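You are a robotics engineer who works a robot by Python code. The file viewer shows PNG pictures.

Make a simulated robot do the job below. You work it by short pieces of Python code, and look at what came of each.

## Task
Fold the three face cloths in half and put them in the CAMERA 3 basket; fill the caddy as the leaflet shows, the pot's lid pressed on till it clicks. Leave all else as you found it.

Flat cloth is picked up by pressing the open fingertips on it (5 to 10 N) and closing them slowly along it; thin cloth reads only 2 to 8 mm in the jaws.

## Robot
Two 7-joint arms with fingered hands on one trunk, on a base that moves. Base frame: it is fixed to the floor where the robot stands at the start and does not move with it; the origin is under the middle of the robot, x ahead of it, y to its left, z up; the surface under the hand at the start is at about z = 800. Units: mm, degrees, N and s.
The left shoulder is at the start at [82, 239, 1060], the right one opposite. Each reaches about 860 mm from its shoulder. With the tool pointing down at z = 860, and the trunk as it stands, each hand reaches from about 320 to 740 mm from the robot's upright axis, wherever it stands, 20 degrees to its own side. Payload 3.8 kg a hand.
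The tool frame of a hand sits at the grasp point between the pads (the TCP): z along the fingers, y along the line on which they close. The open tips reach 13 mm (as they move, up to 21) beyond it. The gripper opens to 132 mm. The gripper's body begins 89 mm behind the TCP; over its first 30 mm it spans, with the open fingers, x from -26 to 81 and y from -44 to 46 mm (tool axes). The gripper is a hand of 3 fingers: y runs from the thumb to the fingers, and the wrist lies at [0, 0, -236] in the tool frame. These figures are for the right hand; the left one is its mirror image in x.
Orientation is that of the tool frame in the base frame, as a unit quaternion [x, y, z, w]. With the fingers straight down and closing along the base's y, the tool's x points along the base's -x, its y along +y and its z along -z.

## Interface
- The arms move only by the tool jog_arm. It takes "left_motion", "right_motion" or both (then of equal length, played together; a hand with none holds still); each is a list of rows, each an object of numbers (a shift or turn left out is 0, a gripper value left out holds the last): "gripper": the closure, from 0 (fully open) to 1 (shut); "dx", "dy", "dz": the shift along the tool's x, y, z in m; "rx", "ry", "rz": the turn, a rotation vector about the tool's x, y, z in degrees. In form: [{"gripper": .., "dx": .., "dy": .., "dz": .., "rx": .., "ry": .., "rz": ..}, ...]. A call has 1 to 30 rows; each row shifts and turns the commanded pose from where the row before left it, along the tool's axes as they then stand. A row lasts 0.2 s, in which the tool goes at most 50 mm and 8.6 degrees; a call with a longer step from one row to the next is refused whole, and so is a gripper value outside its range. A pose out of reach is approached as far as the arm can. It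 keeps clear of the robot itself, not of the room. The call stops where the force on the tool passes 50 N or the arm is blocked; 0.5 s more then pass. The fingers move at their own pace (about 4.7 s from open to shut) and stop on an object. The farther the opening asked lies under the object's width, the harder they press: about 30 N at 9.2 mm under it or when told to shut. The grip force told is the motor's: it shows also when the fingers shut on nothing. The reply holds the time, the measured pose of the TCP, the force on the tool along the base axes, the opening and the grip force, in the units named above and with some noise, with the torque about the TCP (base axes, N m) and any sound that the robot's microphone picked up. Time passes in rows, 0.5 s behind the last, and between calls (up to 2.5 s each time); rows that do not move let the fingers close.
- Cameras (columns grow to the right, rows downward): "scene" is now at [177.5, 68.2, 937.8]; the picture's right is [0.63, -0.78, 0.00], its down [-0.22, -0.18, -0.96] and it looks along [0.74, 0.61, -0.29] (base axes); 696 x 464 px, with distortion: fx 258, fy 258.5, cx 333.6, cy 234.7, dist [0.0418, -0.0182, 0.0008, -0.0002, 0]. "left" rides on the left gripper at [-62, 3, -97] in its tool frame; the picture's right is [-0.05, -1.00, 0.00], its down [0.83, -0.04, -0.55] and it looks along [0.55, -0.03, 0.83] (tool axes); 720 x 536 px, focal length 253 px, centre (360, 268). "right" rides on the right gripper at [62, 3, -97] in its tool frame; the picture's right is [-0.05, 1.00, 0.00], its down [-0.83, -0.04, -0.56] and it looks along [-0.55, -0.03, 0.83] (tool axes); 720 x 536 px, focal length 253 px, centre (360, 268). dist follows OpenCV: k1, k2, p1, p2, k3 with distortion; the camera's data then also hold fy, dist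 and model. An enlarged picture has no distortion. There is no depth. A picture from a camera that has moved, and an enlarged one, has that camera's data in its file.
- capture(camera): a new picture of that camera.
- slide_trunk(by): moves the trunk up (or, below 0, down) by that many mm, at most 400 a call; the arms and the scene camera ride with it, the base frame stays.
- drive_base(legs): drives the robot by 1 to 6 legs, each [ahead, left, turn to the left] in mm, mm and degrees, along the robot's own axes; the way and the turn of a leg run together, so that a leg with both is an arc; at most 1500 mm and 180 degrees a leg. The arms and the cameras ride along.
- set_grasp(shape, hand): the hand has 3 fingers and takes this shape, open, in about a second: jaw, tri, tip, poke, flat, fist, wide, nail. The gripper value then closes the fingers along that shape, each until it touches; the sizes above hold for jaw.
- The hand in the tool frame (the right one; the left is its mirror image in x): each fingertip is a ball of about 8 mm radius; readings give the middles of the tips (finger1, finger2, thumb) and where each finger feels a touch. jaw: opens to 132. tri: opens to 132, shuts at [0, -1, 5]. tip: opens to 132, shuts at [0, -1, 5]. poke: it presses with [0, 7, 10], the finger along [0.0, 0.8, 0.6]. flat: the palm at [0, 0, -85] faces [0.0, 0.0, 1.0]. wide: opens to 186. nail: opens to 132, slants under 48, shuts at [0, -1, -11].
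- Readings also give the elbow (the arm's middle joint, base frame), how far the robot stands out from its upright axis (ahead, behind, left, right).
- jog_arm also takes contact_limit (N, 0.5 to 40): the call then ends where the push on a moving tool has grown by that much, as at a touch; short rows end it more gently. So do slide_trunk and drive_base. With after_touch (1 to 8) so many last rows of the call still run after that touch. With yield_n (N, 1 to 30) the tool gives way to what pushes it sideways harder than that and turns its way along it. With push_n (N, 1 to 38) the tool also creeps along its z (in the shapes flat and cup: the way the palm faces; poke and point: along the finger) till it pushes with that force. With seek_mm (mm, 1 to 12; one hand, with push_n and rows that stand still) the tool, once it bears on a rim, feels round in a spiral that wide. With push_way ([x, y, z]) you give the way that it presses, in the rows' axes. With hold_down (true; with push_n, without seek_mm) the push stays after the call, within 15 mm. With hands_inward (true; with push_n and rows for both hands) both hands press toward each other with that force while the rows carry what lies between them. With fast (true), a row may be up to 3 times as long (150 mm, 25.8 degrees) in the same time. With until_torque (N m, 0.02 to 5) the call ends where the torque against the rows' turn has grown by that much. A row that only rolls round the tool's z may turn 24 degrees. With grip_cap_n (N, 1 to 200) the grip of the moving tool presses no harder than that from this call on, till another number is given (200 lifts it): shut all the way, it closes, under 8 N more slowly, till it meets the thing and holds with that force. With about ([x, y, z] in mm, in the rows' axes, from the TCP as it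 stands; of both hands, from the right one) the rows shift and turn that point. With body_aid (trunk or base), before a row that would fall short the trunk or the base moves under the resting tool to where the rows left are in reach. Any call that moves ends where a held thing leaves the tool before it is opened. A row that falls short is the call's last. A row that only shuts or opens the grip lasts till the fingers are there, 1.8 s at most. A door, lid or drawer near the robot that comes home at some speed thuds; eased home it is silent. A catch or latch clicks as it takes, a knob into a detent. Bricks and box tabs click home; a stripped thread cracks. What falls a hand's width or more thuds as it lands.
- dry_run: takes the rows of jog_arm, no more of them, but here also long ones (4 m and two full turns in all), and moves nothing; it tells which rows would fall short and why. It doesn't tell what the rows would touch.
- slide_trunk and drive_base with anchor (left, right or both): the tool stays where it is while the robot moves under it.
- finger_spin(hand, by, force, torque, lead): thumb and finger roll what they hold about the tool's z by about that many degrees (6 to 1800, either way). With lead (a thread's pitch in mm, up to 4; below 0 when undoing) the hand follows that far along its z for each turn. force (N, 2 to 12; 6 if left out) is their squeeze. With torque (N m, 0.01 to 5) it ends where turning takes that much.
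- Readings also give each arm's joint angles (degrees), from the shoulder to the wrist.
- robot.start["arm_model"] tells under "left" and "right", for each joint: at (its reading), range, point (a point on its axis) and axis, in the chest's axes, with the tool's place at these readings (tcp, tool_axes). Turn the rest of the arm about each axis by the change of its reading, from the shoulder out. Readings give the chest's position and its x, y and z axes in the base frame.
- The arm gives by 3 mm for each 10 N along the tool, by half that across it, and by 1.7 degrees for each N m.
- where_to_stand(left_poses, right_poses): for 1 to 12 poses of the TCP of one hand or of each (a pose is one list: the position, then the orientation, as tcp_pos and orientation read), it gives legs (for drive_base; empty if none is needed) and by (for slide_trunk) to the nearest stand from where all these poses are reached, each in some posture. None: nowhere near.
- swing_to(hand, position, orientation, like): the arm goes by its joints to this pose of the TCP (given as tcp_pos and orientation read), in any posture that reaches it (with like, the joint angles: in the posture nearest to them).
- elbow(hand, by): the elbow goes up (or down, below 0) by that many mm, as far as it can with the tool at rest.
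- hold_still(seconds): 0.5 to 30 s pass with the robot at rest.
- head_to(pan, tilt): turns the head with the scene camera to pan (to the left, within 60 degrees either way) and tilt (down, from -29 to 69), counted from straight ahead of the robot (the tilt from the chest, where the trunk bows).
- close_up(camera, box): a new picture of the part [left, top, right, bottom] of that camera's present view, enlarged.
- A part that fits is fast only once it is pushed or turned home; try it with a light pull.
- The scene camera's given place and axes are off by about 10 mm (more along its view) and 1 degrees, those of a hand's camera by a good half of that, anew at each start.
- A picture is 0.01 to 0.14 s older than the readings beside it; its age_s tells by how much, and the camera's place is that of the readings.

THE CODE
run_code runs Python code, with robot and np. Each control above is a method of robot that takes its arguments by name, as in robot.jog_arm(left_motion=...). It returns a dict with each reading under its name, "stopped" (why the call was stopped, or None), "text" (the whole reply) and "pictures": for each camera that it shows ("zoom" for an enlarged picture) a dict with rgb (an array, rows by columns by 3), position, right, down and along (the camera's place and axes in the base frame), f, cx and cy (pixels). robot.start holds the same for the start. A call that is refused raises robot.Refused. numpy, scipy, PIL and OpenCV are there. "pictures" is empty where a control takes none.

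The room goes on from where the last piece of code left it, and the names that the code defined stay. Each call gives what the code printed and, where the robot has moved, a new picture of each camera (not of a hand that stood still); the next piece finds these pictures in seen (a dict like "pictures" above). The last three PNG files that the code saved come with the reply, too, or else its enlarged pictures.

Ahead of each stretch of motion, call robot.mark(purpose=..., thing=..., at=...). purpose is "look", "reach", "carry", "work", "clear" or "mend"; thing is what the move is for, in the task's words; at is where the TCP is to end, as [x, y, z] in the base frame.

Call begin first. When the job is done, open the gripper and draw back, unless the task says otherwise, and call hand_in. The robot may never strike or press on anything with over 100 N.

Request:
begin()

```text
The code runs in /workdir/runs/start0.
time_s: 0.0
left_tcp_pos: [345.3, 382.3, 940.5]
left_orientation: [-0.004, 1.0, -0.002, 0.002]
left_ft_force: [0.0, 0.0, 0.0]
left_torque: [0.0, 0.0, 0.0]
left_opening: 132.0
left_grip_force: 0.1
left_shape: jaw
left_fingertips: [[-11.4, 74.2, 4.1], [12.0, 74.0, 5.5], [0.4, -75.0, 4.0]]
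left_joint angles: [65.1, 128.1, -34.2, 129.0, -60.2, 76.2, -58.2]
left_elbow: [81.1, 513.9, 1232.0]
right_tcp_pos: [300.1, 25.1, 1042.4]
right_orientation: [-0.002, 1.0, 0.002, -0.001]
right_ft_force: [0.0, 0.0, 0.0]
right_torque: [0.0, 0.0, 0.0]
right_opening: 132.0
right_grip_force: 0.0
right_shape: jaw
right_fingertips: [[12.0, 73.7, 5.3], [-12.8, 74.2, 5.3], [-0.2, -74.8, 4.7]]
right_joint angles: [132.5, 36.4, -54.2, 114.1, -62.6, 104.2, -156.2]
right_elbow: [393.1, -246.1, 1191.1]
trunk travel left (down, up): [-369.0, 113.0]
robot x, y, heading: [-0.6, 0.0, -0.1]
stands out: [470.0, 280.0, 590.0, 320.0]
chest position: [42.6, -0.2, 1067.7]
chest axes: [[0.8878, 0.0, -0.4603], [0.0, 1.0, 0.0], [0.4603, 0.0, 0.8878]]
head pan, tilt: [39.2, 16.7]
at 0 s; pictures: scene, right, left
```

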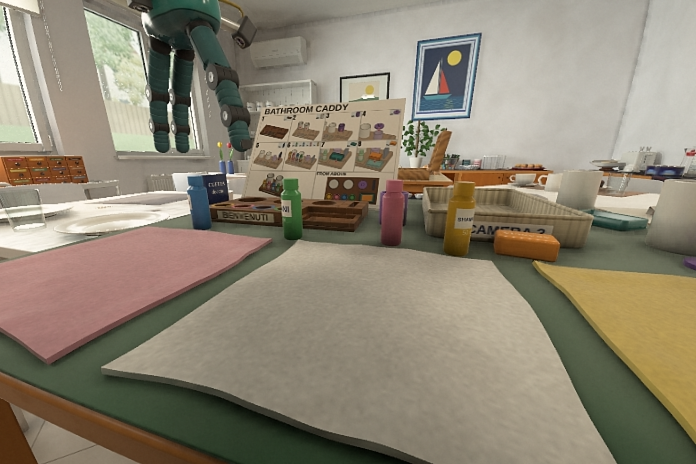

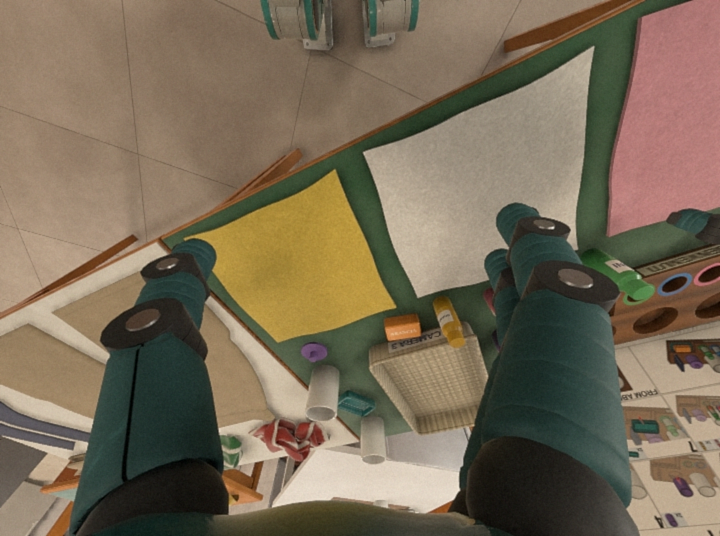

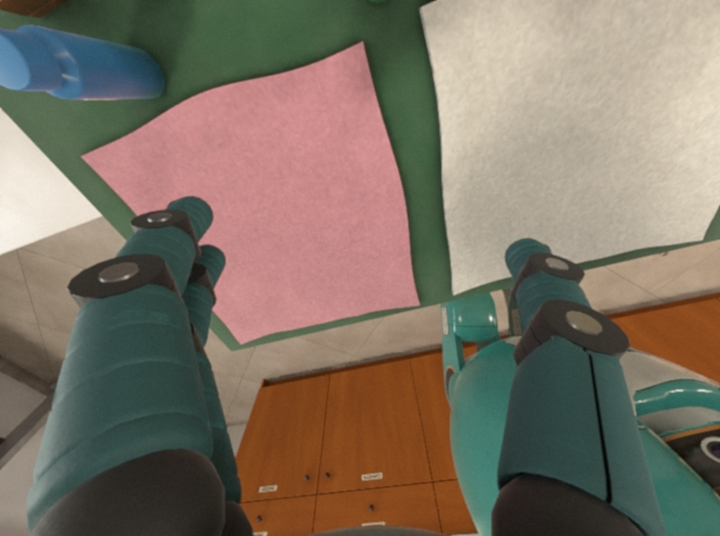

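```python
from PIL import Image
import os, json
print(robot.start.keys())
for k,v in robot.start['pictures'].items():
    print(k,{kk:(vv if kk!='rgb' else vv.shape) for kk,vv in v.items()})
print(robot.start['arm_model'])
def save(p,name):
    Image.fromarray(p['rgb'] if isinstance(p,dict) else p).save(name)
r=robot.close_up(camera='scene',box=[240,90,420,210]); save(r['pictures']['zoom'],'a.png')
print({kk:(vv if kk!='rgb' else vv.shape) for kk,vv in r['pictures']['zoom'].items()})
r=robot.close_up(camera='scene',box=[170,150,420,270]); save(r['pictures']['zoom'],'b.png')
r=robot.close_up(camera='scene',box=[400,130,696,300]); save(r['pictures']['zoom'],'c.png')
```

```text
dict_keys(['stopped', 'text', 'time_s', 'left_tcp_pos', 'left_orientation', 'left_ft_force', 'left_torque', 'left_opening', 'left_grip_force', 'left_shape', 'left_fingertips', 'left_joint angles', 'left_elbow', 'right_tcp_pos', 'right_orientation', 'right_ft_force', 'right_torque', 'right_opening', 'right_grip_force', 'right_shape', 'right_fingertips', 'right_joint angles', 'right_elbow', 'trunk travel left (down, up)', 'robot x, y, heading', 'stands out', 'chest position', 'chest axes', 'head pan, tilt', 'pictures', 'arm_model'])
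scene {'position': array([177.5,  68.2, 937.8]), 'right': array([ 0.6318, -0.7751,  0.    ]), 'down': array([-0.2221, -0.1811, -0.9581]), 'along': array([ 0.7426,  0.6053, -0.2865]), 'f': 258.0, 'cx': 333.6, 'cy': 234.7, 'fy': 258.5, 'dist': array([ 0.0418, -0.0182,  0.0008, -0.0002,  0.    ]), 'model': 'radial', 'age_s': 0.035, 'rgb': (464, 696, 3)}
right {'position': array([ 238.2,   28.7, 1140.1]), 'right': array([0.0481, 0.9989, 0.0045]), 'down': array([ 0.8314, -0.0425,  0.554 ]), 'along': array([ 0.5535, -0.0229, -0.8325]), 'f': 253.0, 'cx': 360.0, 'cy': 268.0, 'age_s': 0.045, 'rgb': (536, 720, 3)}
left {'position': array([ 406.5,  389.1, 1038.1]), 'right': array([ 0.0595, -0.9982,  0.0031]), 'down': array([-0.8327, -0.0479,  0.5516]), 'along': array([-0.5505, -0.0354, -0.8341]), 'f': 253.0, 'cx': 360.0, 'cy': 268.0, 'age_s': 0.032, 'rgb': (536, 720, 3)}
{'left': {'at': [65.13, 128.08, -34.17, 128.97, -60.21, 76.24, -58.18], 'range': [[-66.0, 170.0], [-23.0, 147.0], [-147.0, 147.0], [2.0, 144.0], [-164.0, 164.0], [-115.0, 115.0], [-172.0, 172.0]], 'point': [[20.0, 173.9, 0.0], [38.5, 239.4, 11.3], [7.2, 321.5, 51.9], [-41.4, 513.9, 163.2], [46.8, 485.8, 200.1], [217.7, 383.4, 235.7], [243.2, 383.2, 187.0]], 'axis': [[0.0, -0.9553, -0.2955], [0.4206, -0.2681, 0.8667], [0.3236, -0.8482, -0.4194], [0.465, 0.5286, -0.7102], [-0.8442, 0.5063, -0.1759], [0.4624, 0.8539, 0.2388], [-0.4641, 0.0036, 0.8858]], 'slides': [False, False, False, False, False, False, False], 'tcp': [327.4, 382.5, 26.4], 'tool_axes': [[-0.8858, -0.008, -0.464], [-0.0054, 1.0, -0.0069], [0.4641, -0.0036, -0.8858]]}, 'right': {'at': [132.46, 36.4, -54.15, 114.05, -62.55, 104.2, -156.19], 'range': [[-66.0, 170.0], [-23.0, 147.0], [-147.0, 147.0], [2.0, 144.0], [-164.0, 164.0], [-115.0, 115.0], [-172.0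, 172.0]], 'point': [[20.0, -173.9, 0.0], [35.0, -232.8, 32.6], [102.4, -245.0, 101.0], [253.8, -246.5, 271.0], [225.9, -154.7, 298.1], [131.7, 24.3, 306.1], [157.0, 24.5, 257.3]], 'axis': [[0.0, -0.9553, 0.2955], [0.6751, -0.218, -0.7048], [0.6966, -0.126, 0.7063], [-0.6894, -0.3901, 0.6104], [-0.4653, 0.8843, 0.0396], [-0.8105, -0.4076, -0.4207], [0.4592, 0.004, -0.8883]], 'slides': [False, False, False, False, False, False, False], 'tcp': [240.2, 25.2, 96.2], 'tool_axes': [[-0.8883, -0.0043, -0.4592], [-0.0057, 1.0, 0.0015], [0.4592, 0.004, -0.8883]]}}
{'position': array([177.5,  68.2, 937.8]), 'right': array([ 0.6318, -0.7751,  0.    ]), 'down': array([-0.2221, -0.1811, -0.9581]), 'along': array([ 0.7426,  0.6053, -0.2865]), 'f': 1001.1, 'cx': 361.6, 'cy': 554.9, 'age_s': 0.035, 'rgb': (460, 696, 3)}
at 0 s; pictures: a.png, b.png, c.png
```

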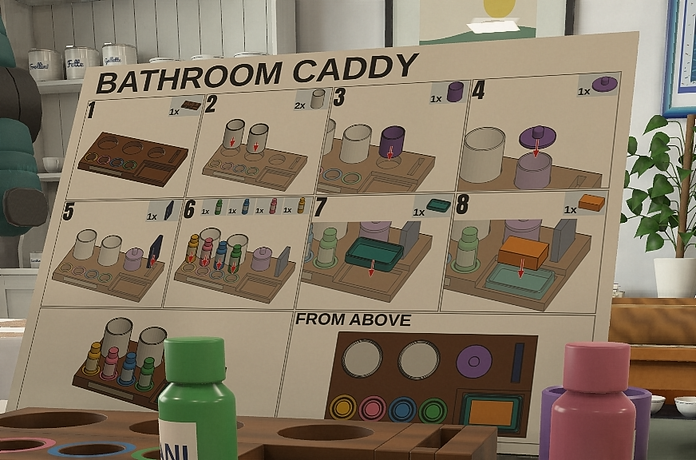

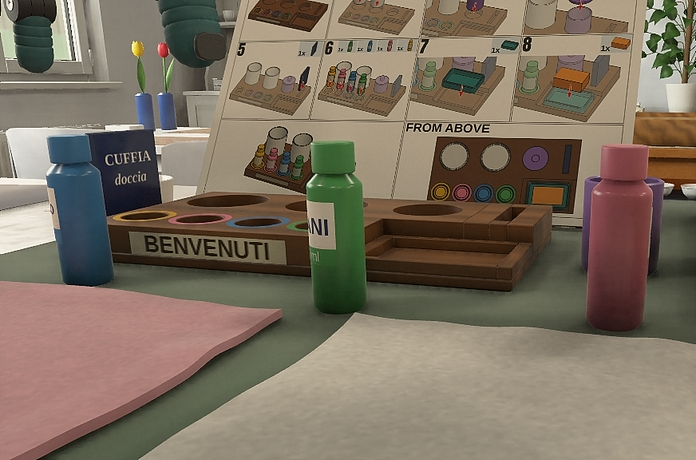

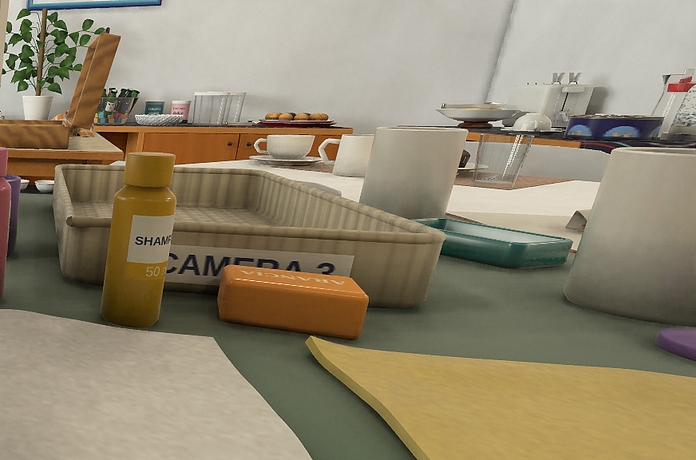

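```python
r=robot.close_up(camera='scene',box=[255,105,335,158]); save(r['pictures']['zoom'],'a.png')
r=robot.close_up(camera='scene',box=[320,100,410,160]); save(r['pictures']['zoom'],'b.png')
r=robot.close_up(camera='scene',box=[245,138,335,198]); save(r['pictures']['zoom'],'c.png')
```

```text
at 0 s; pictures: a.png, b.png, c.png
```

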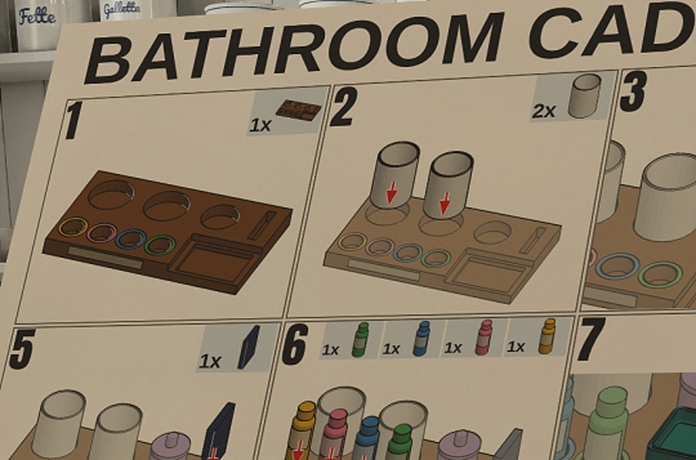

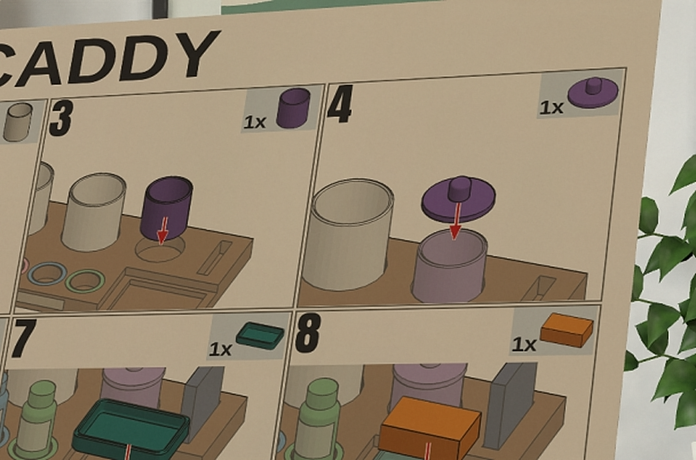

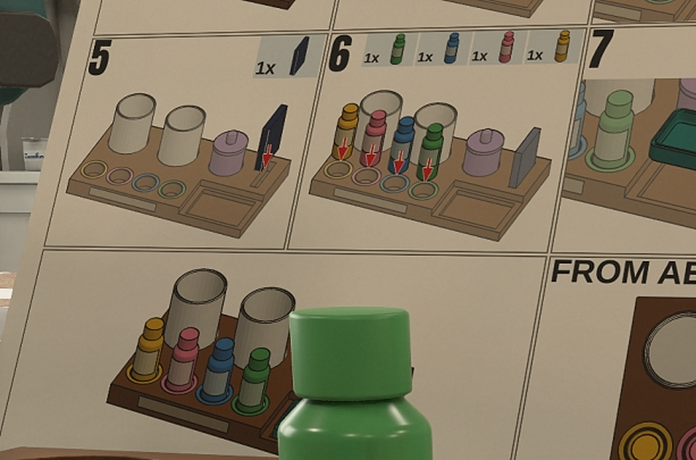

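```python
r=robot.close_up(camera='scene',box=[312,138,402,202]); save(r['pictures']['zoom'],'a.png')
r=robot.close_up(camera='right',box=[280,270,520,480]); save(r['pictures']['zoom'],'b.png')
r=robot.close_up(camera='right',box=[540,200,720,480]); save(r['pictures']['zoom'],'c.png')
```

```text
at 0 s; pictures: a.png, b.png, c.png
```

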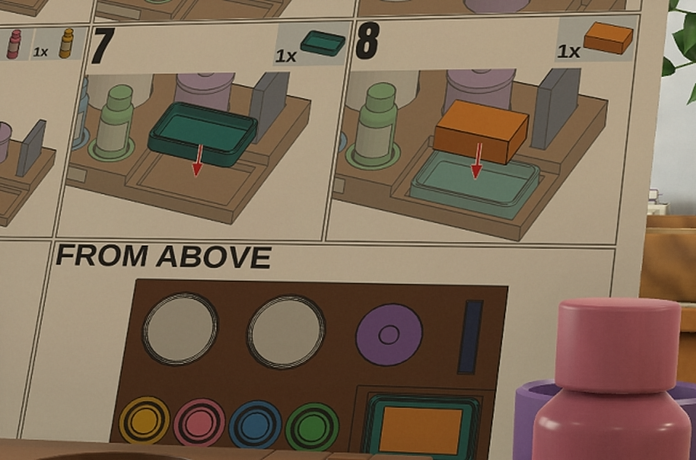

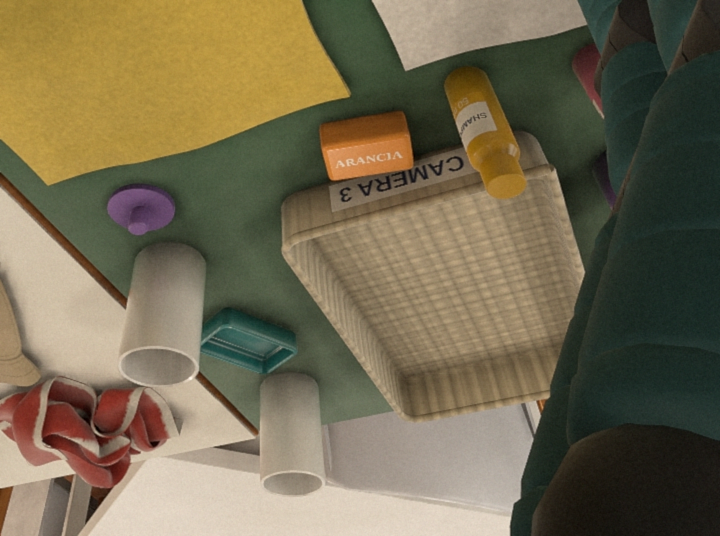

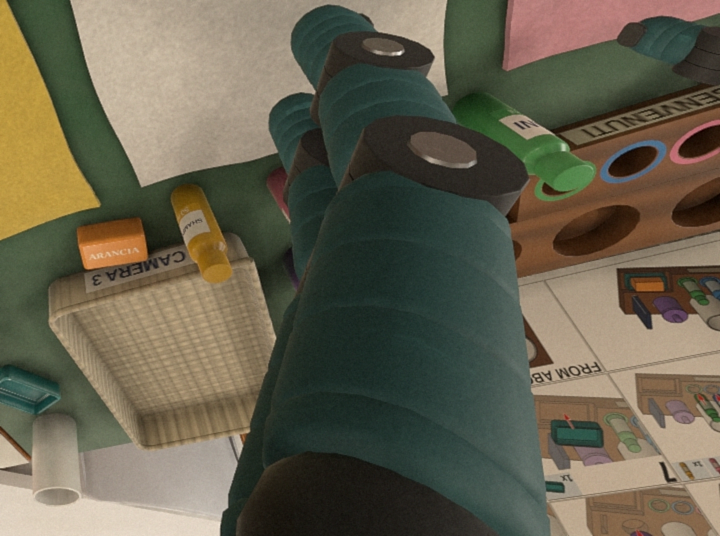

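```python
import cv2
from scipy.spatial.transform import Rotation as Rot
from PIL import ImageDraw
np.set_printoptions(precision=1,suppress=True,linewidth=160)
def camR(p): return np.array([p['right'],p['down'],p['along']],float)
def K(p): return np.array([[p['f'],0,p['cx']],[0,p.get('fy',p['f']),p['cy']],[0,0,1.]])
def ray(p,uv):
    uv=np.array(uv,float).reshape(-1,1,2)
    d=p.get('dist',None)
    n=cv2.undistortPoints(uv,K(p),None if d is None else np.array(d,float)).reshape(-1,2)
    v=np.c_[n,np.ones(len(n))]@camR(p)
    return v/np.linalg.norm(v,axis=1)[:,None]
def onz(p,uv,z):
    v=ray(p,uv); o=np.array(p['position'],float)
    t=(z-o[2])/v[:,2]
    P=o+v*t[:,None]
    return P[0] if len(P)==1 else P
def proj(p,P):
    P=np.array(P,float).reshape(-1,3)
    c=(P-np.array(p['position']))@camR(p).T
    x=c[:,0]/c[:,2]; y=c[:,1]/c[:,2]
    d=p.get('dist',None)
    if d is not None:
        k1,k2,p1,p2,k3=d; r2=x*x+y*y; r2c=np.minimum(r2,3.2)
        s=1+k1*r2c+k2*r2c**2+k3*r2c**3
        x,y=x*s+2*p1*x*y+p2*(r2+2*x*x), y*s+p1*(r2+2*y*y)+2*p2*x*y
    uv=np.c_[p['f']*x+p['cx'],p.get('fy',p['f'])*y+p['cy']]
    uv[c[:,2]<=0]=-1e4
    return uv
def tri(obs):
    A=np.zeros((3,3));b=np.zeros(3);L=[]
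    for p,uv in obs:
        v=ray(p,uv)[0];o=np.array(p['position'],float)
        M=np.eye(3)-np.outer(v,v);A+=M;b+=M@o;L.append((M,o))
    X=np.linalg.solve(A,b)
    return X,[round(float(np.linalg.norm(M@(X-o))),1) for M,o in L]
def ortho(p,z,xr,yr,s=1.0,grid=50):
    # up = +x, left = +y
    W=int((yr[1]-yr[0])*s);H=int((xr[1]-xr[0])*s)
    yy,xx=np.meshgrid(yr[1]-np.arange(W)/s,xr[1]-np.arange(H)/s)
    uv=proj(p,np.c_[xx.ravel(),yy.ravel(),np.full(xx.size,z)]).astype(np.float32)
    im=cv2.remap(p['rgb'],uv[:,0].reshape(H,W),uv[:,1].reshape(H,W),cv2.INTER_LINEAR)
    I=Image.fromarray(im);D=ImageDraw.Draw(I,'RGBA')
    if grid:
        for x in range(int(np.ceil(xr[0]/grid))*grid,int(xr[1]),grid):
            r=(xr[1]-x)*s;D.line([(0,r),(W,r)],fill=(255,255,255,60));D.text((2,r-10),str(x),fill=(255,255,0))
        for y in range(int(np.ceil(yr[0]/grid))*grid,int(yr[1]),grid):
            c=(yr[1]-y)*s;D.line([(c,0),(c,H)],fill=(255,255,255,60));D.text((c+2,2),str(y),fill=(255,255,0))
    return I
S0=robot.start['pictures']
ortho(S0['right'],800,(50,950),(-450,750),0.9).save('a.png')
ortho(S0['left'],800,(50,950),(-450,750),0.9).save('b.png')
ortho(S0['scene'],800,(50,950),(-450,750),0.9).save('c.png')
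print(tri([(S0['right'],(595,46)),(S0['scene'],(102,367)),(S0['left'],(453,294))]))
print(tri([(S0['right'],(609,235)),(S0['scene'],(271,238)),(S0['left'],(363,41))]))
print(tri([(S0['right'],(414,298)),(S0['scene'],(494,260))]))
print(tri([(S0['right'],(396,307)),(S0['scene'],(533,261))]))
```

```text
(array([203.6, 268.1, 802.4]), [2.4, 14.1, 14.4])
(array([428.2, 392. , 809.3]), [8.6, 9.3, 12.6])
(array([511.2, 103.5, 824.1]), [1.6, 1.6])
(array([524.8,  71.8, 828.2]), [4.0, 4.0])
at 0 s; pictures: a.png, b.png, c.png
```

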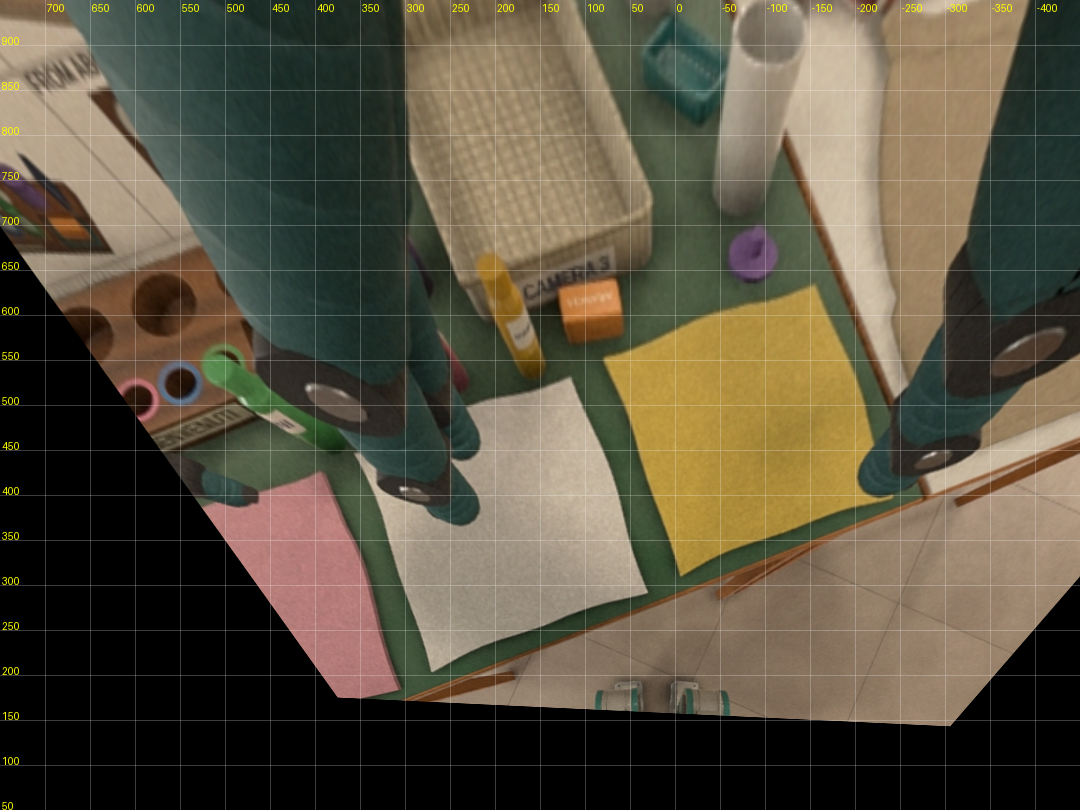

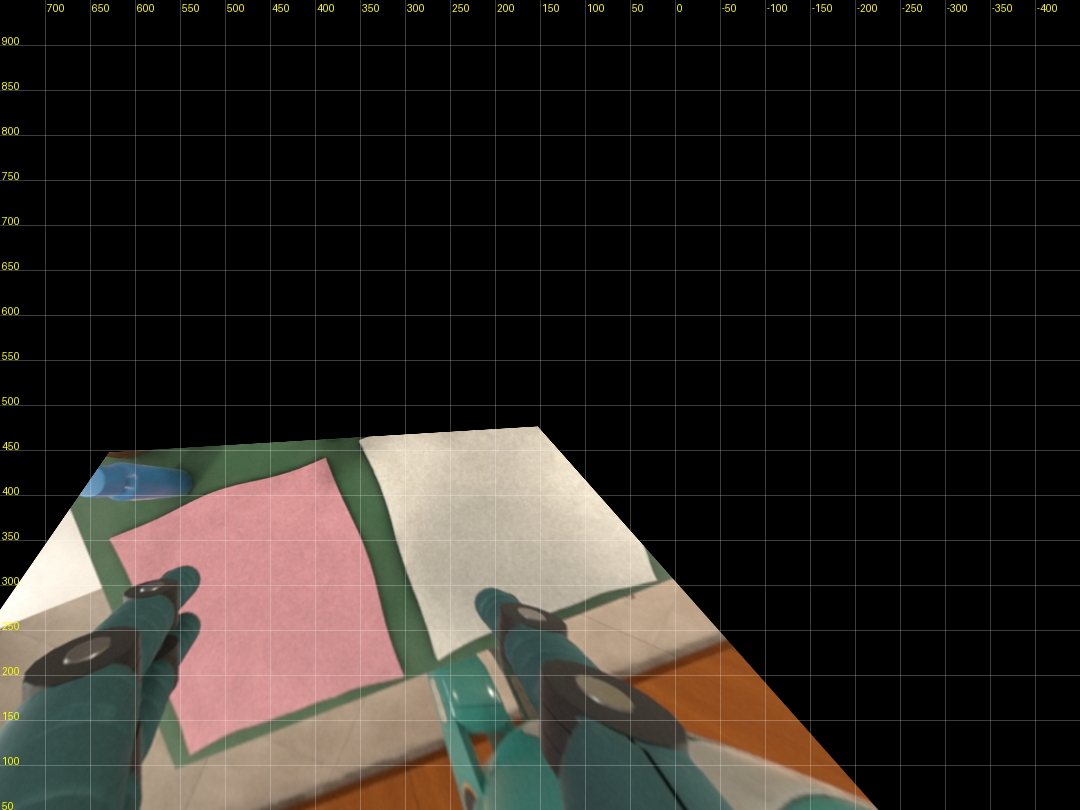

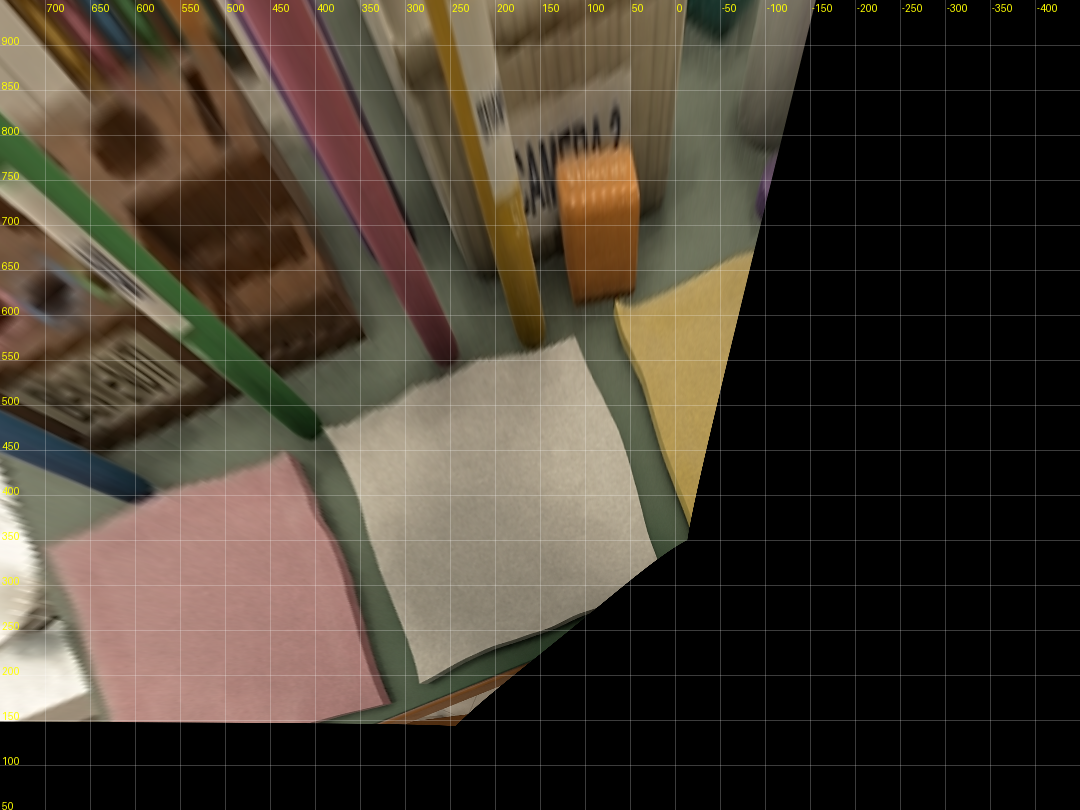

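```python
import time
r=robot.close_up(camera='left',box=[400,280,720,536]); save(r['pictures']['zoom'],'a.png'); ZL=r['pictures']['zoom']
r=robot.close_up(camera='right',box=[200,0,520,240]); save(r['pictures']['zoom'],'b.png')
r=robot.close_up(camera='right',box=[180,330,560,536]); save(r['pictures']['zoom'],'c.png')
print([m for m in dir(robot) if not m.startswith('_')])
down=[0,1,0,0]
for P in ([700,200,820],[800,200,820],[900,0,860]):
    print(robot.where_to_stand(right_poses=[P+down])['text'])
```

```text
['Refused', 'start']
legs: [[150.0, 75.0, 0.0], [0.0, 0.0, 30.0]]
by: 0.0
legs: [[150.0, 0.0, 0.0], [0.0, 0.0, 60.0]]
by: 0.0
legs: [[150.0, 0.0, 0.0], [0.0, 0.0, 60.0]]
by: 0.0
at 0 s; pictures: scene, a.png, b.png, c.png
```

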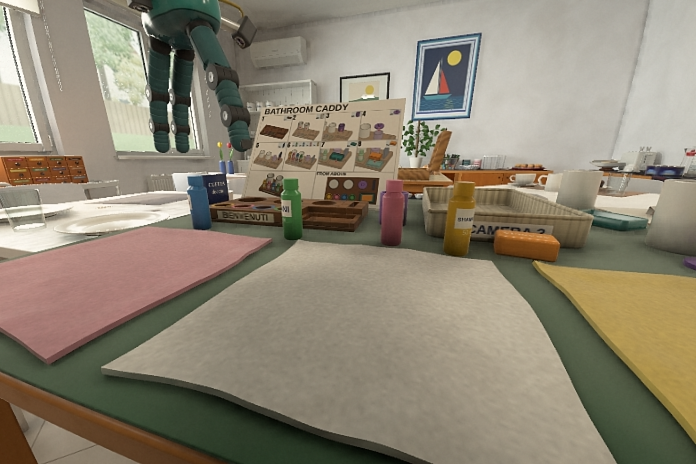

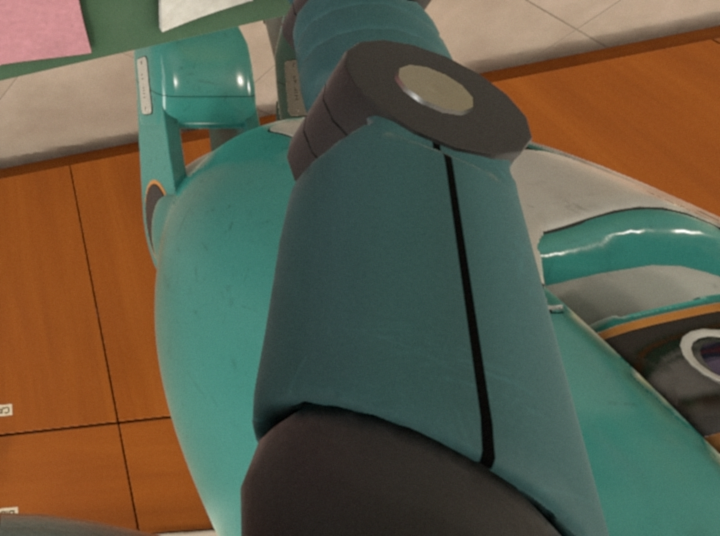

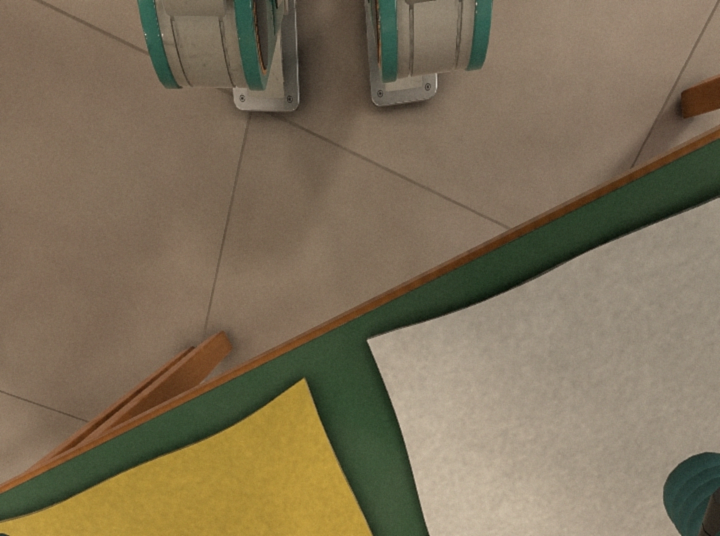

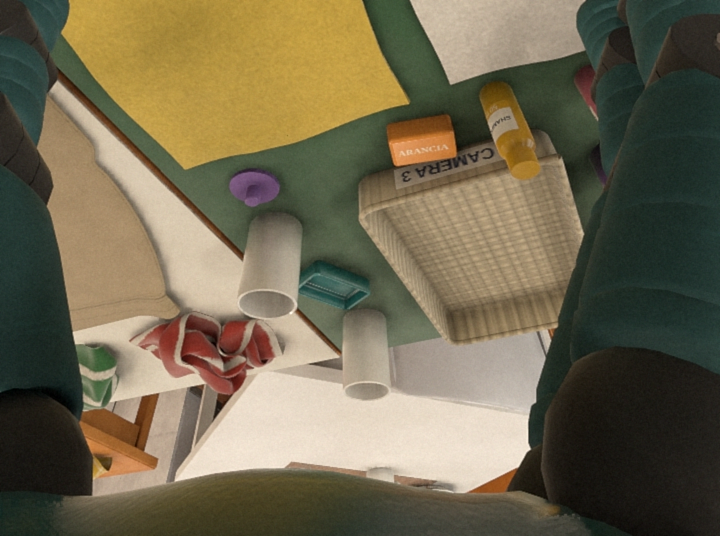

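```python
L=S0['left'];Rr=S0['right']
for uv in [(500,143),(540,145),(600,163),(660,188),(718,215),(290,120),(230,135),(190,170),(160,260),(165,400),(210,530),(712,355),(545,250)]:
    v=ray(ZL,uv)[0];o=np.array(ZL['position'])
    print(uv,[ (o+v*((y-o[1])/v[1])).round(0) for y in (170,120,60,0)])
print('legs',onz(Rr,[(298,152),(507,45),(135,238),(316,50),(380,46)],0))
e=onz(Rr,[(160,241),(360,143),(500,69),(640,3)],805);print(e)
d=e[-1]-e[0];print(np.degrees(np.arctan2(-d[0],d[1])))
e=onz(L,[(234,351),(400,313),(620,260),(705,241)],805);print(e)
d=e[0]-e[-1];print(np.degrees(np.arctan2(-d[0],d[1])))
```

```text
(500, 143) [array([250., 170., 902.]), array([214., 120., 871.]), array([171.,  60., 834.]), array([129.,   0., 797.])]
(540, 145) [array([261., 170., 912.]), array([227., 120., 883.]), array([187.,  60., 848.]), array([148.,   0., 813.])]
(600, 163) [array([270., 170., 927.]), array([239., 120., 901.]), array([202.,  60., 871.]), array([165.,   0., 840.])]
(660, 188) [array([277., 170., 940.]), array([247., 120., 918.]), array([211.,  60., 891.]), array([176.,   0., 864.])]
(718, 215) [array([281., 170., 952.]), array([252., 120., 932.]), array([218.,  60., 909.]), array([184.,   0., 885.])]
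(290, 120) [array([160., 170., 812.]), array([103., 120., 760.]), array([ 36.,  60., 698.]), array([-32.,   0., 636.])]
(230, 135) [array([ 97., 170., 771.]), array([ 26., 120., 711.]), array([-58.,  60., 638.]), array([-143.,    0.,  564.])]
(190, 170) [array([ 23., 170., 748.]), array([-65., 120., 681.]), array([-170.,   60.,  602.]), array([-275.,    0.,  522.])]
(160, 260) [array([-95., 170., 763.]), array([-210.,  120.,  700.]), array([-348.,   60.,  624.]), array([-485.,    0.,  549.])]
(165, 400) [array([-178.,  170.,  847.]), array([-311.,  120.,  804.]), array([-471.,   60.,  752.]), array([-632.,    0.,  700.])]
(210, 530) [array([-155.,  170.,  936.]), array([-283.,  120.,  912.]), array([-436.,   60.,  884.]), array([-590.,    0.,  856.])]
(712, 355) [array([248., 170., 974.]), array([212., 120., 959.]), array([169.,  60., 941.]), array([126.,   0., 924.])]
(545, 250) [array([232., 170., 935.]), array([192., 120., 911.]), array([144.,  60., 882.]), array([ 96.,   0., 854.])]
legs [[  406.5  -231.5     0. ]
 [  107.3   543.3     0. ]
 [  759.  -1116.5     0. ]
 [   89.2  -110.5     0. ]
 [   89.2   109.4     0. ]]
[[ 397.9 -273.8  805. ]
 [ 281.4   28.1  805. ]
 [ 218.7  177.8  805. ]
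 [ 175.3  297.   805. ]]
21.30730002100107
[[102.7 547.9 805. ]
 [188.1 325.2 805. ]
 [279.3  97.9 805. ]
 [306.7  24.1 805. ]]
21.282684621147702
at 0 s; pictures: none, as the robot has not moved
```

```python
from scipy.optimize import least_squares
TH=np.radians(21.3)
U=np.array([np.cos(TH),np.sin(TH),0]);V=np.array([-np.sin(TH),np.cos(TH),0]);Z=np.array([0,0,1.])
RT=np.c_[U,V,Z]
def T2B(p): return np.array(p,float)@RT.T
def B2T(p): return np.array(p,float)@RT
AM=robot.start['arm_model']
def fk(side,q,full=False):
    m=AM[side];R=np.eye(3);t=np.zeros(3);pts=[]
    for i in range(7):
        a=np.array(m['axis'][i]);a=a/np.linalg.norm(a);p=np.array(m['point'][i])
        pts.append(R@p+t)
        Ri=Rot.from_rotvec(a*np.radians(q[i]-m['at'][i])).as_matrix()
        t=R@(p-Ri@p)+t;R=R@Ri
    P=R@np.array(m['tcp'])+t;Rm=R@np.array(m['tool_axes']).T
    return (P,Rm,np.array(pts)) if full else (P,Rm)
st=robot.start
Cp=np.array(st['chest position']);Cr=np.array(st['chest axes']).T
for s in ('left','right'):
    P,Rm,pts=fk(s,st[s+'_joint angles'],True);print(s,Cr@P+Cp,(Cr@Rm).round(2).tolist(),(pts@Cr.T+Cp).round(0).tolist())
def orthoT(p,z,ur,vr,s=1.0,grid=50):
    W=int((vr[1]-vr[0])*s);H=int((ur[1]-ur[0])*s)
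    vv,uu=np.meshgrid(vr[1]-np.arange(W)/s,ur[1]-np.arange(H)/s)
    uv=proj(p,T2B(np.c_[uu.ravel(),vv.ravel(),np.full(uu.size,z)])).astype(np.float32)
    im=cv2.remap(p['rgb'],uv[:,0].reshape(H,W),uv[:,1].reshape(H,W),cv2.INTER_CUBIC)
    I=Image.fromarray(im);D=ImageDraw.Draw(I,'RGBA')
    if grid:
        for x in range(int(np.ceil(ur[0]/grid))*grid,int(ur[1]),grid):
            r=(ur[1]-x)*s;D.line([(0,r),(W,r)],fill=(255,255,255,60));D.text((2,r-10),str(x),fill=(255,255,0))
        for y in range(int(np.ceil(vr[0]/grid))*grid,int(vr[1]),grid):
            c=(vr[1]-y)*s;D.line([(c,0),(c,H)],fill=(255,255,255,60));D.text((c+2,2),str(y),fill=(255,255,0))
    return I
ZR=robot.close_up(camera='right',box=[280,270,520,480])['pictures']['zoom']
orthoT(Rr,800,(230,1100),(-480,520),1.0).save('a.png')
orthoT(ZR,800,(520,1100),(-450,100),1.6).save('b.png')
orthoT(ZR,852,(520,1100),(-450,100),1.6).save('c.png')
```

```text
left [345.2 382.3 940.2] [[-1.0, -0.01, 0.0], [-0.01, 1.0, -0.0], [-0.0, -0.0, -1.0]] [[60.0, 174.0, 1058.0], [82.0, 239.0, 1060.0], [73.0, 321.0, 1110.0], [81.0, 514.0, 1232.0], [176.0, 486.0, 1224.0], [344.0, 383.0, 1176.0], [344.0, 383.0, 1122.0]]
right [ 300.2   24.9 1042.4] [[-1.0, -0.0, 0.0], [-0.0, 1.0, 0.0], [-0.0, 0.0, -1.0]] [[60.0, -174.0, 1058.0], [89.0, -233.0, 1081.0], [180.0, -245.0, 1110.0], [393.0, -247.0, 1192.0], [380.0, -155.0, 1228.0], [300.0, 24.0, 1279.0], [300.0, 24.0, 1224.0]]
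at 0 s; pictures: a.png, b.png, c.png
```

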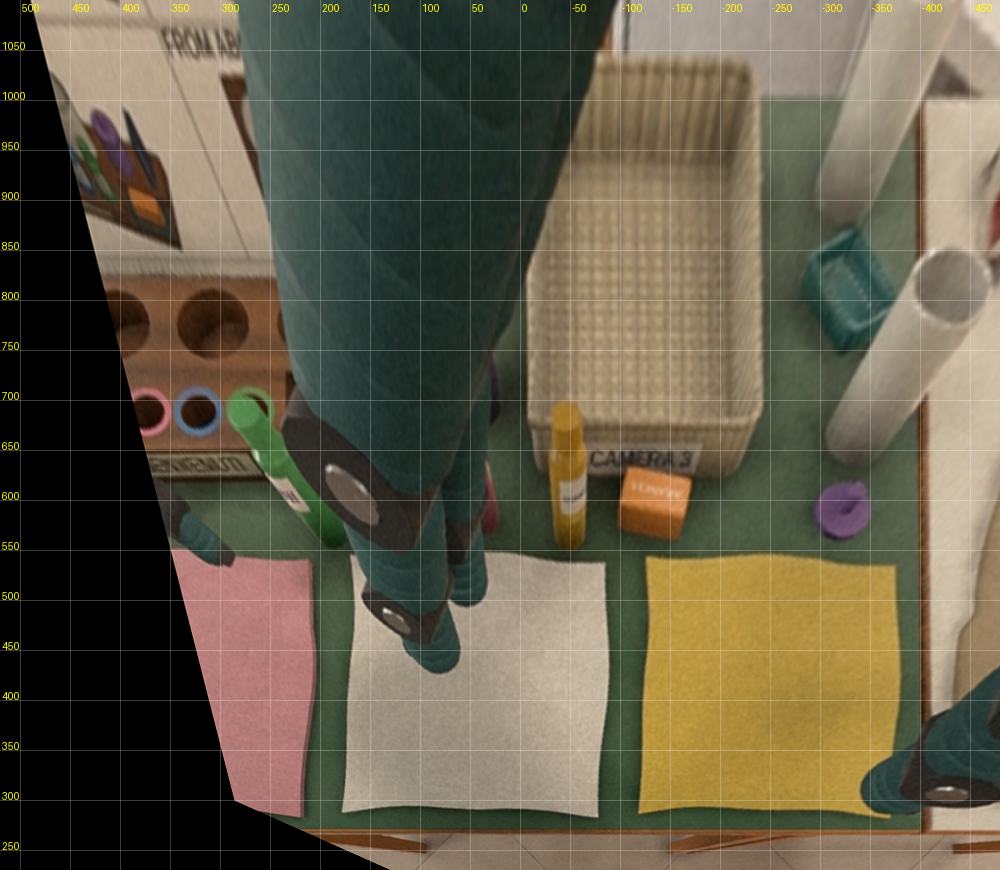

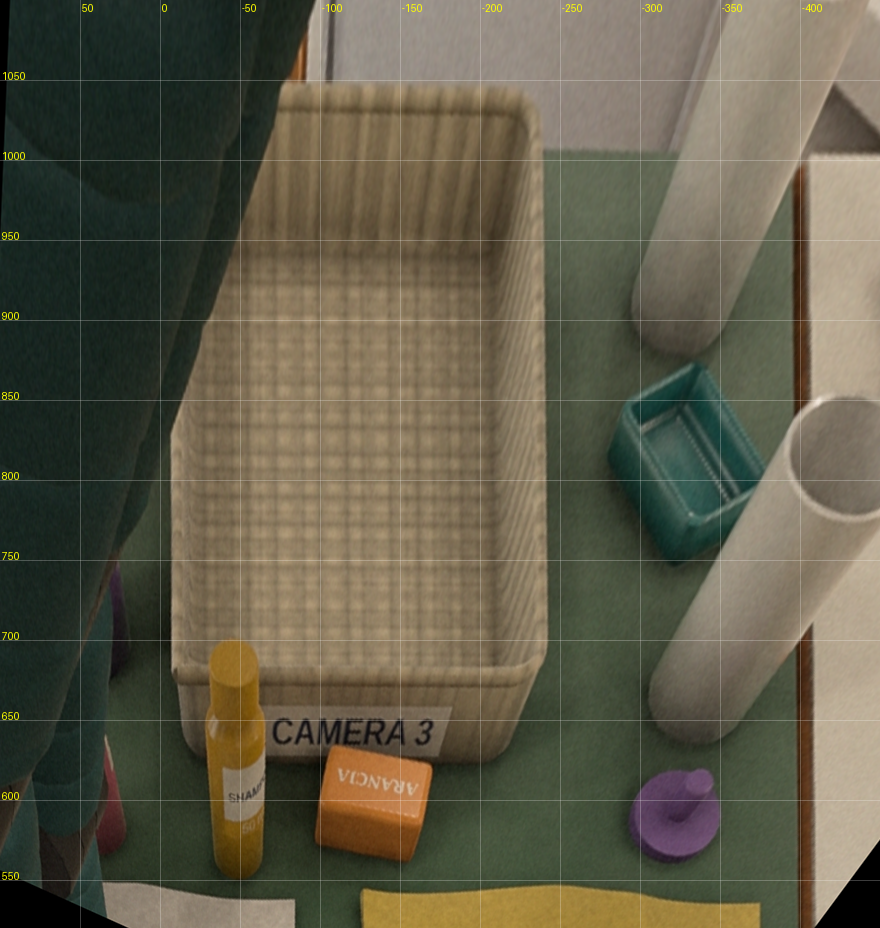

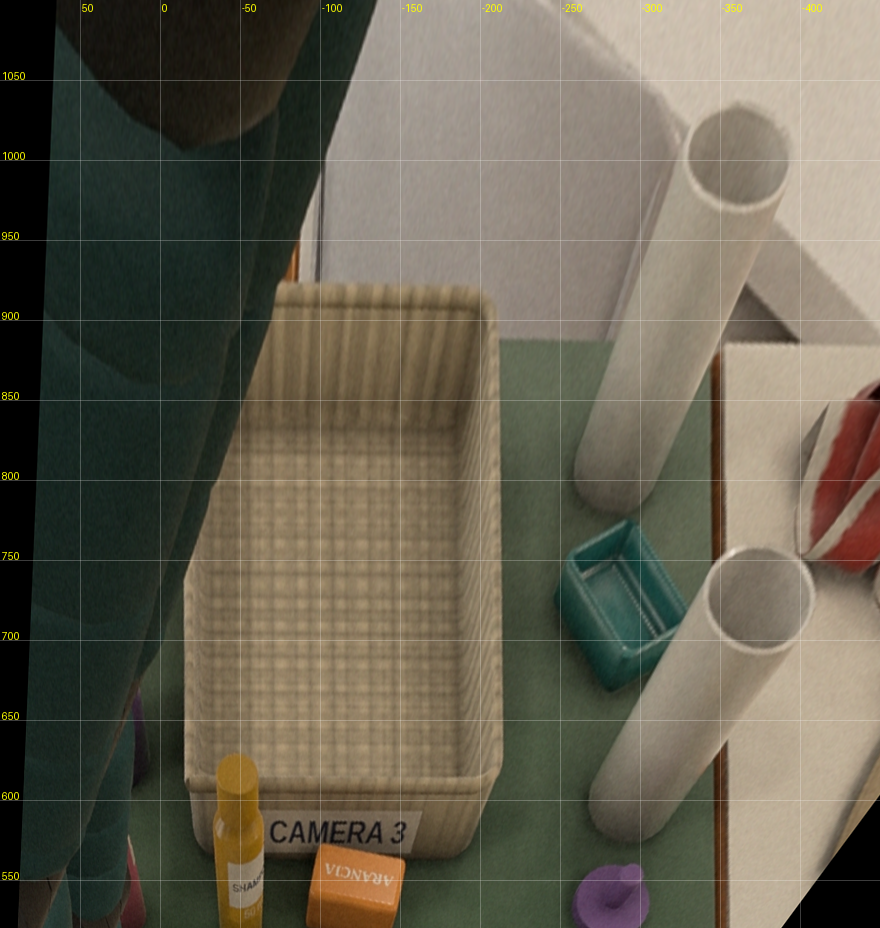

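```python
def Rz(a): return Rot.from_euler('z',a,degrees=True).as_matrix()
def Rax(ax,a): return Rot.from_rotvec(np.array(ax,float)/np.linalg.norm(ax)*np.radians(a)).as_matrix()
R0=np.diag([-1.,1,-1])
def oriT(yaw,fwd=0,left=0):
    # table-frame orientation: default turned by yaw; fingers point forward by fwd, and point to the left by left
    return Rax([1,0,0],left)@Rax([0,1,0],-fwd)@Rz(yaw)@R0
def ik(side,P,Rm,q0,w=0.02):
    lo,hi=np.array(AM[side]['range']).T
    q0=np.clip(q0,lo+1,hi-1)
    def f(q):
        p,r=fk(side,q)
        return np.r_[p-P,np.degrees(Rot.from_matrix(r.T@Rm).as_rotvec())*4,w*(q-q0)]
    s=least_squares(f,q0,bounds=(lo,hi),xtol=1e-5,ftol=1e-5)
    return s.x,np.linalg.norm(s.fun[:3]),np.linalg.norm(s.fun[3:6])/4
Cp0=np.array([43.2,0,1067.7]);Cr0=Cr.copy()
def ikT(side,stand,P,Rm,q0):
    Rs=Rz(stand[2]);ps=np.array([stand[0],stand[1],0])
    p=Cr0.T@(Rs.T@(np.array(P,float)-ps)-Cp0);r=Cr0.T@Rs.T@Rm
    q,e,ea=ik(side,p,r,np.array(q0,float))
    el=fk(side,q,True)[2][3];el=Rs@(Cr0@el+Cp0)+ps
    return q,e,ea,el
qL=np.array(st['left_joint angles']);qR=np.array(st['right_joint angles'])
def seq(side,q,items):
    for stand,P,Rm in items:
        q,e,ea,el=ikT(side,stand,P,Rm,q);print(side[0],stand,P,q.round(0),'err %.0f %.0f'%(e,ea),'elbow',el.round(0))
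    return q
for name,stand,far in (('CW',(105,-90,0),'left'),('CCW',(105,90,0),'right')):
    print(name)
    yaw=0 if far=='left' else 180
    for side,q,dv in (('left',qL,78),('right',qR,-78)):
        uu=845 if side==far else 690
        seq(side,q,[(stand,[415,45+dv,950],oriT(45)),(stand,[415,45+dv,810],oriT(90)),(stand,[415,45+dv,1030],oriT(90)),(stand,[(uu+415)/2,-70+dv*.7,1030],oriT((90+yaw)/2,7)),(stand,[uu,-185,930],oriT(yaw,12,-5)),(stand,[uu,-75,825],oriT(yaw,12,-20))])
```

```text
CW
l (105, -90, 0) [415, 123, 950] [ 25. 147.  19. 139. -41.  58.   8.] err 0 0 elbow [ 240.  322. 1324.]
l (105, -90, 0) [415, 123, 810] [-14. 147.  31. 143. -80.  42.  80.] err 0 0 elbow [ 353.  319. 1263.]
l (105, -90, 0) [415, 123, 1030] [ 12. 131.  50. 128. -43.  86.  64.] err 0 0 elbow [ 264.  381. 1266.]
l (105, -90, 0) [630.0, -15.400000000000006, 1030] [-37. 147.  90. 100. -69.  78.  17.] err 47 12 elbow [ 390.  316. 1220.]
l (105, -90, 0) [845, -185, 930] [-56. 147.  90.  99. -89.  38. -28.] err 211 34 elbow [ 411.  331. 1154.]
l (105, -90, 0) [845, -75, 825] [-66. 147.  87.  92. -81.  30. -38.] err 156 21 elbow [ 413.  341. 1118.]
r (105, -90, 0) [415, -33, 950] [ 115.   18.  -50.  125.  -83.  115. -172.] err 45 13 elbow [ 513. -264. 1072.]
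r (105, -90, 0) [415, -33, 810] [ 170.    6. -141.  117. -164.  -18. -151.] err 27 9 elbow [ 378. -156. 1293.]
r (105, -90, 0) [415, -33, 1030] [ 170.    6. -147.   65. -164.  -93. -143.] err 94 28 elbow [ 380. -157. 1293.]
r (105, -90, 0) [552.5, -124.6, 1030] [ 170.   33. -147.   89. -164.  -59. -119.] err 90 34 elbow [ 401. -298. 1333.]
r (105, -90, 0) [690, -185, 930] [ 156.   47. -126.  111.  -90.   54. -172.] err 35 18 elbow [ 443. -380. 1282.]
r (105, -90, 0) [690, -75, 825] [ 139.   22. -115.   88.  -90.   70. -172.] err 32 15 elbow [ 494. -255. 1182.]
CCW
l (105, 90, 0) [415, 123, 950] [-33. 147.  90. 131. -61.  70.  46.] err 38 9 elbow [ 385.  494. 1231.]
l (105, 90, 0) [415, 123, 810] [-62. 147.  90. 138. -91.  62.  96.] err 55 13 elbow [ 413.  517. 1133.]
l (105, 90, 0) [415, 123, 1030] [-21. 147.  90. 124. -48.  77.  86.] err 34 9 elbow [ 359.  488. 1266.]
l (105, 90, 0) [552.5, -15.400000000000006, 1030] [-31. 147.  90. 118. -66.  58. 125.] err 121 27 elbow [ 381.  493. 1237.]
l (105, 90, 0) [690, -185, 930] [-51. 147.  90. 117. -91.  33. 171.] err 278 39 elbow [ 408.  507. 1172.]
l (105, 90, 0) [690, -75, 825] [ -66.  147.   90.  115. -101.   28.  172.] err 203 24 elbow [ 413.  520. 1120.]
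r (105, 90, 0) [415, -33, 950] [ 111.   41.  -41.  144.  -64.  115. -172.] err 55 14 elbow [ 511. -216. 1084.]
r (105, 90, 0) [415, -33, 810] [ 170.   13. -147.  144. -150.   12. -172.] err 54 5 elbow [ 390.  -13. 1309.]
r (105, 90, 0) [415, -33, 1030] [ 170.   48. -147.  144. -164.   -2. -172.] err 187 30 elbow [ 394. -205. 1331.]
r (105, 90, 0) [630.0, -124.6, 1030] [ 137.   32. -147.   10. -164. -115. -172.] err 147 58 elbow [ 505. -144. 1173.]
r (105, 90, 0) [845, -185, 930] [ 126.   31. -147.    2. -164. -110. -172.] err 176 103 elbow [ 517. -153. 1111.]
r (105, 90, 0) [845, -75, 825] [ 120.   20. -147.    2. -164. -108. -172.] err 184 103 elbow [ 516. -100. 1061.]
at 0 s; pictures: none, as the robot has not moved
```

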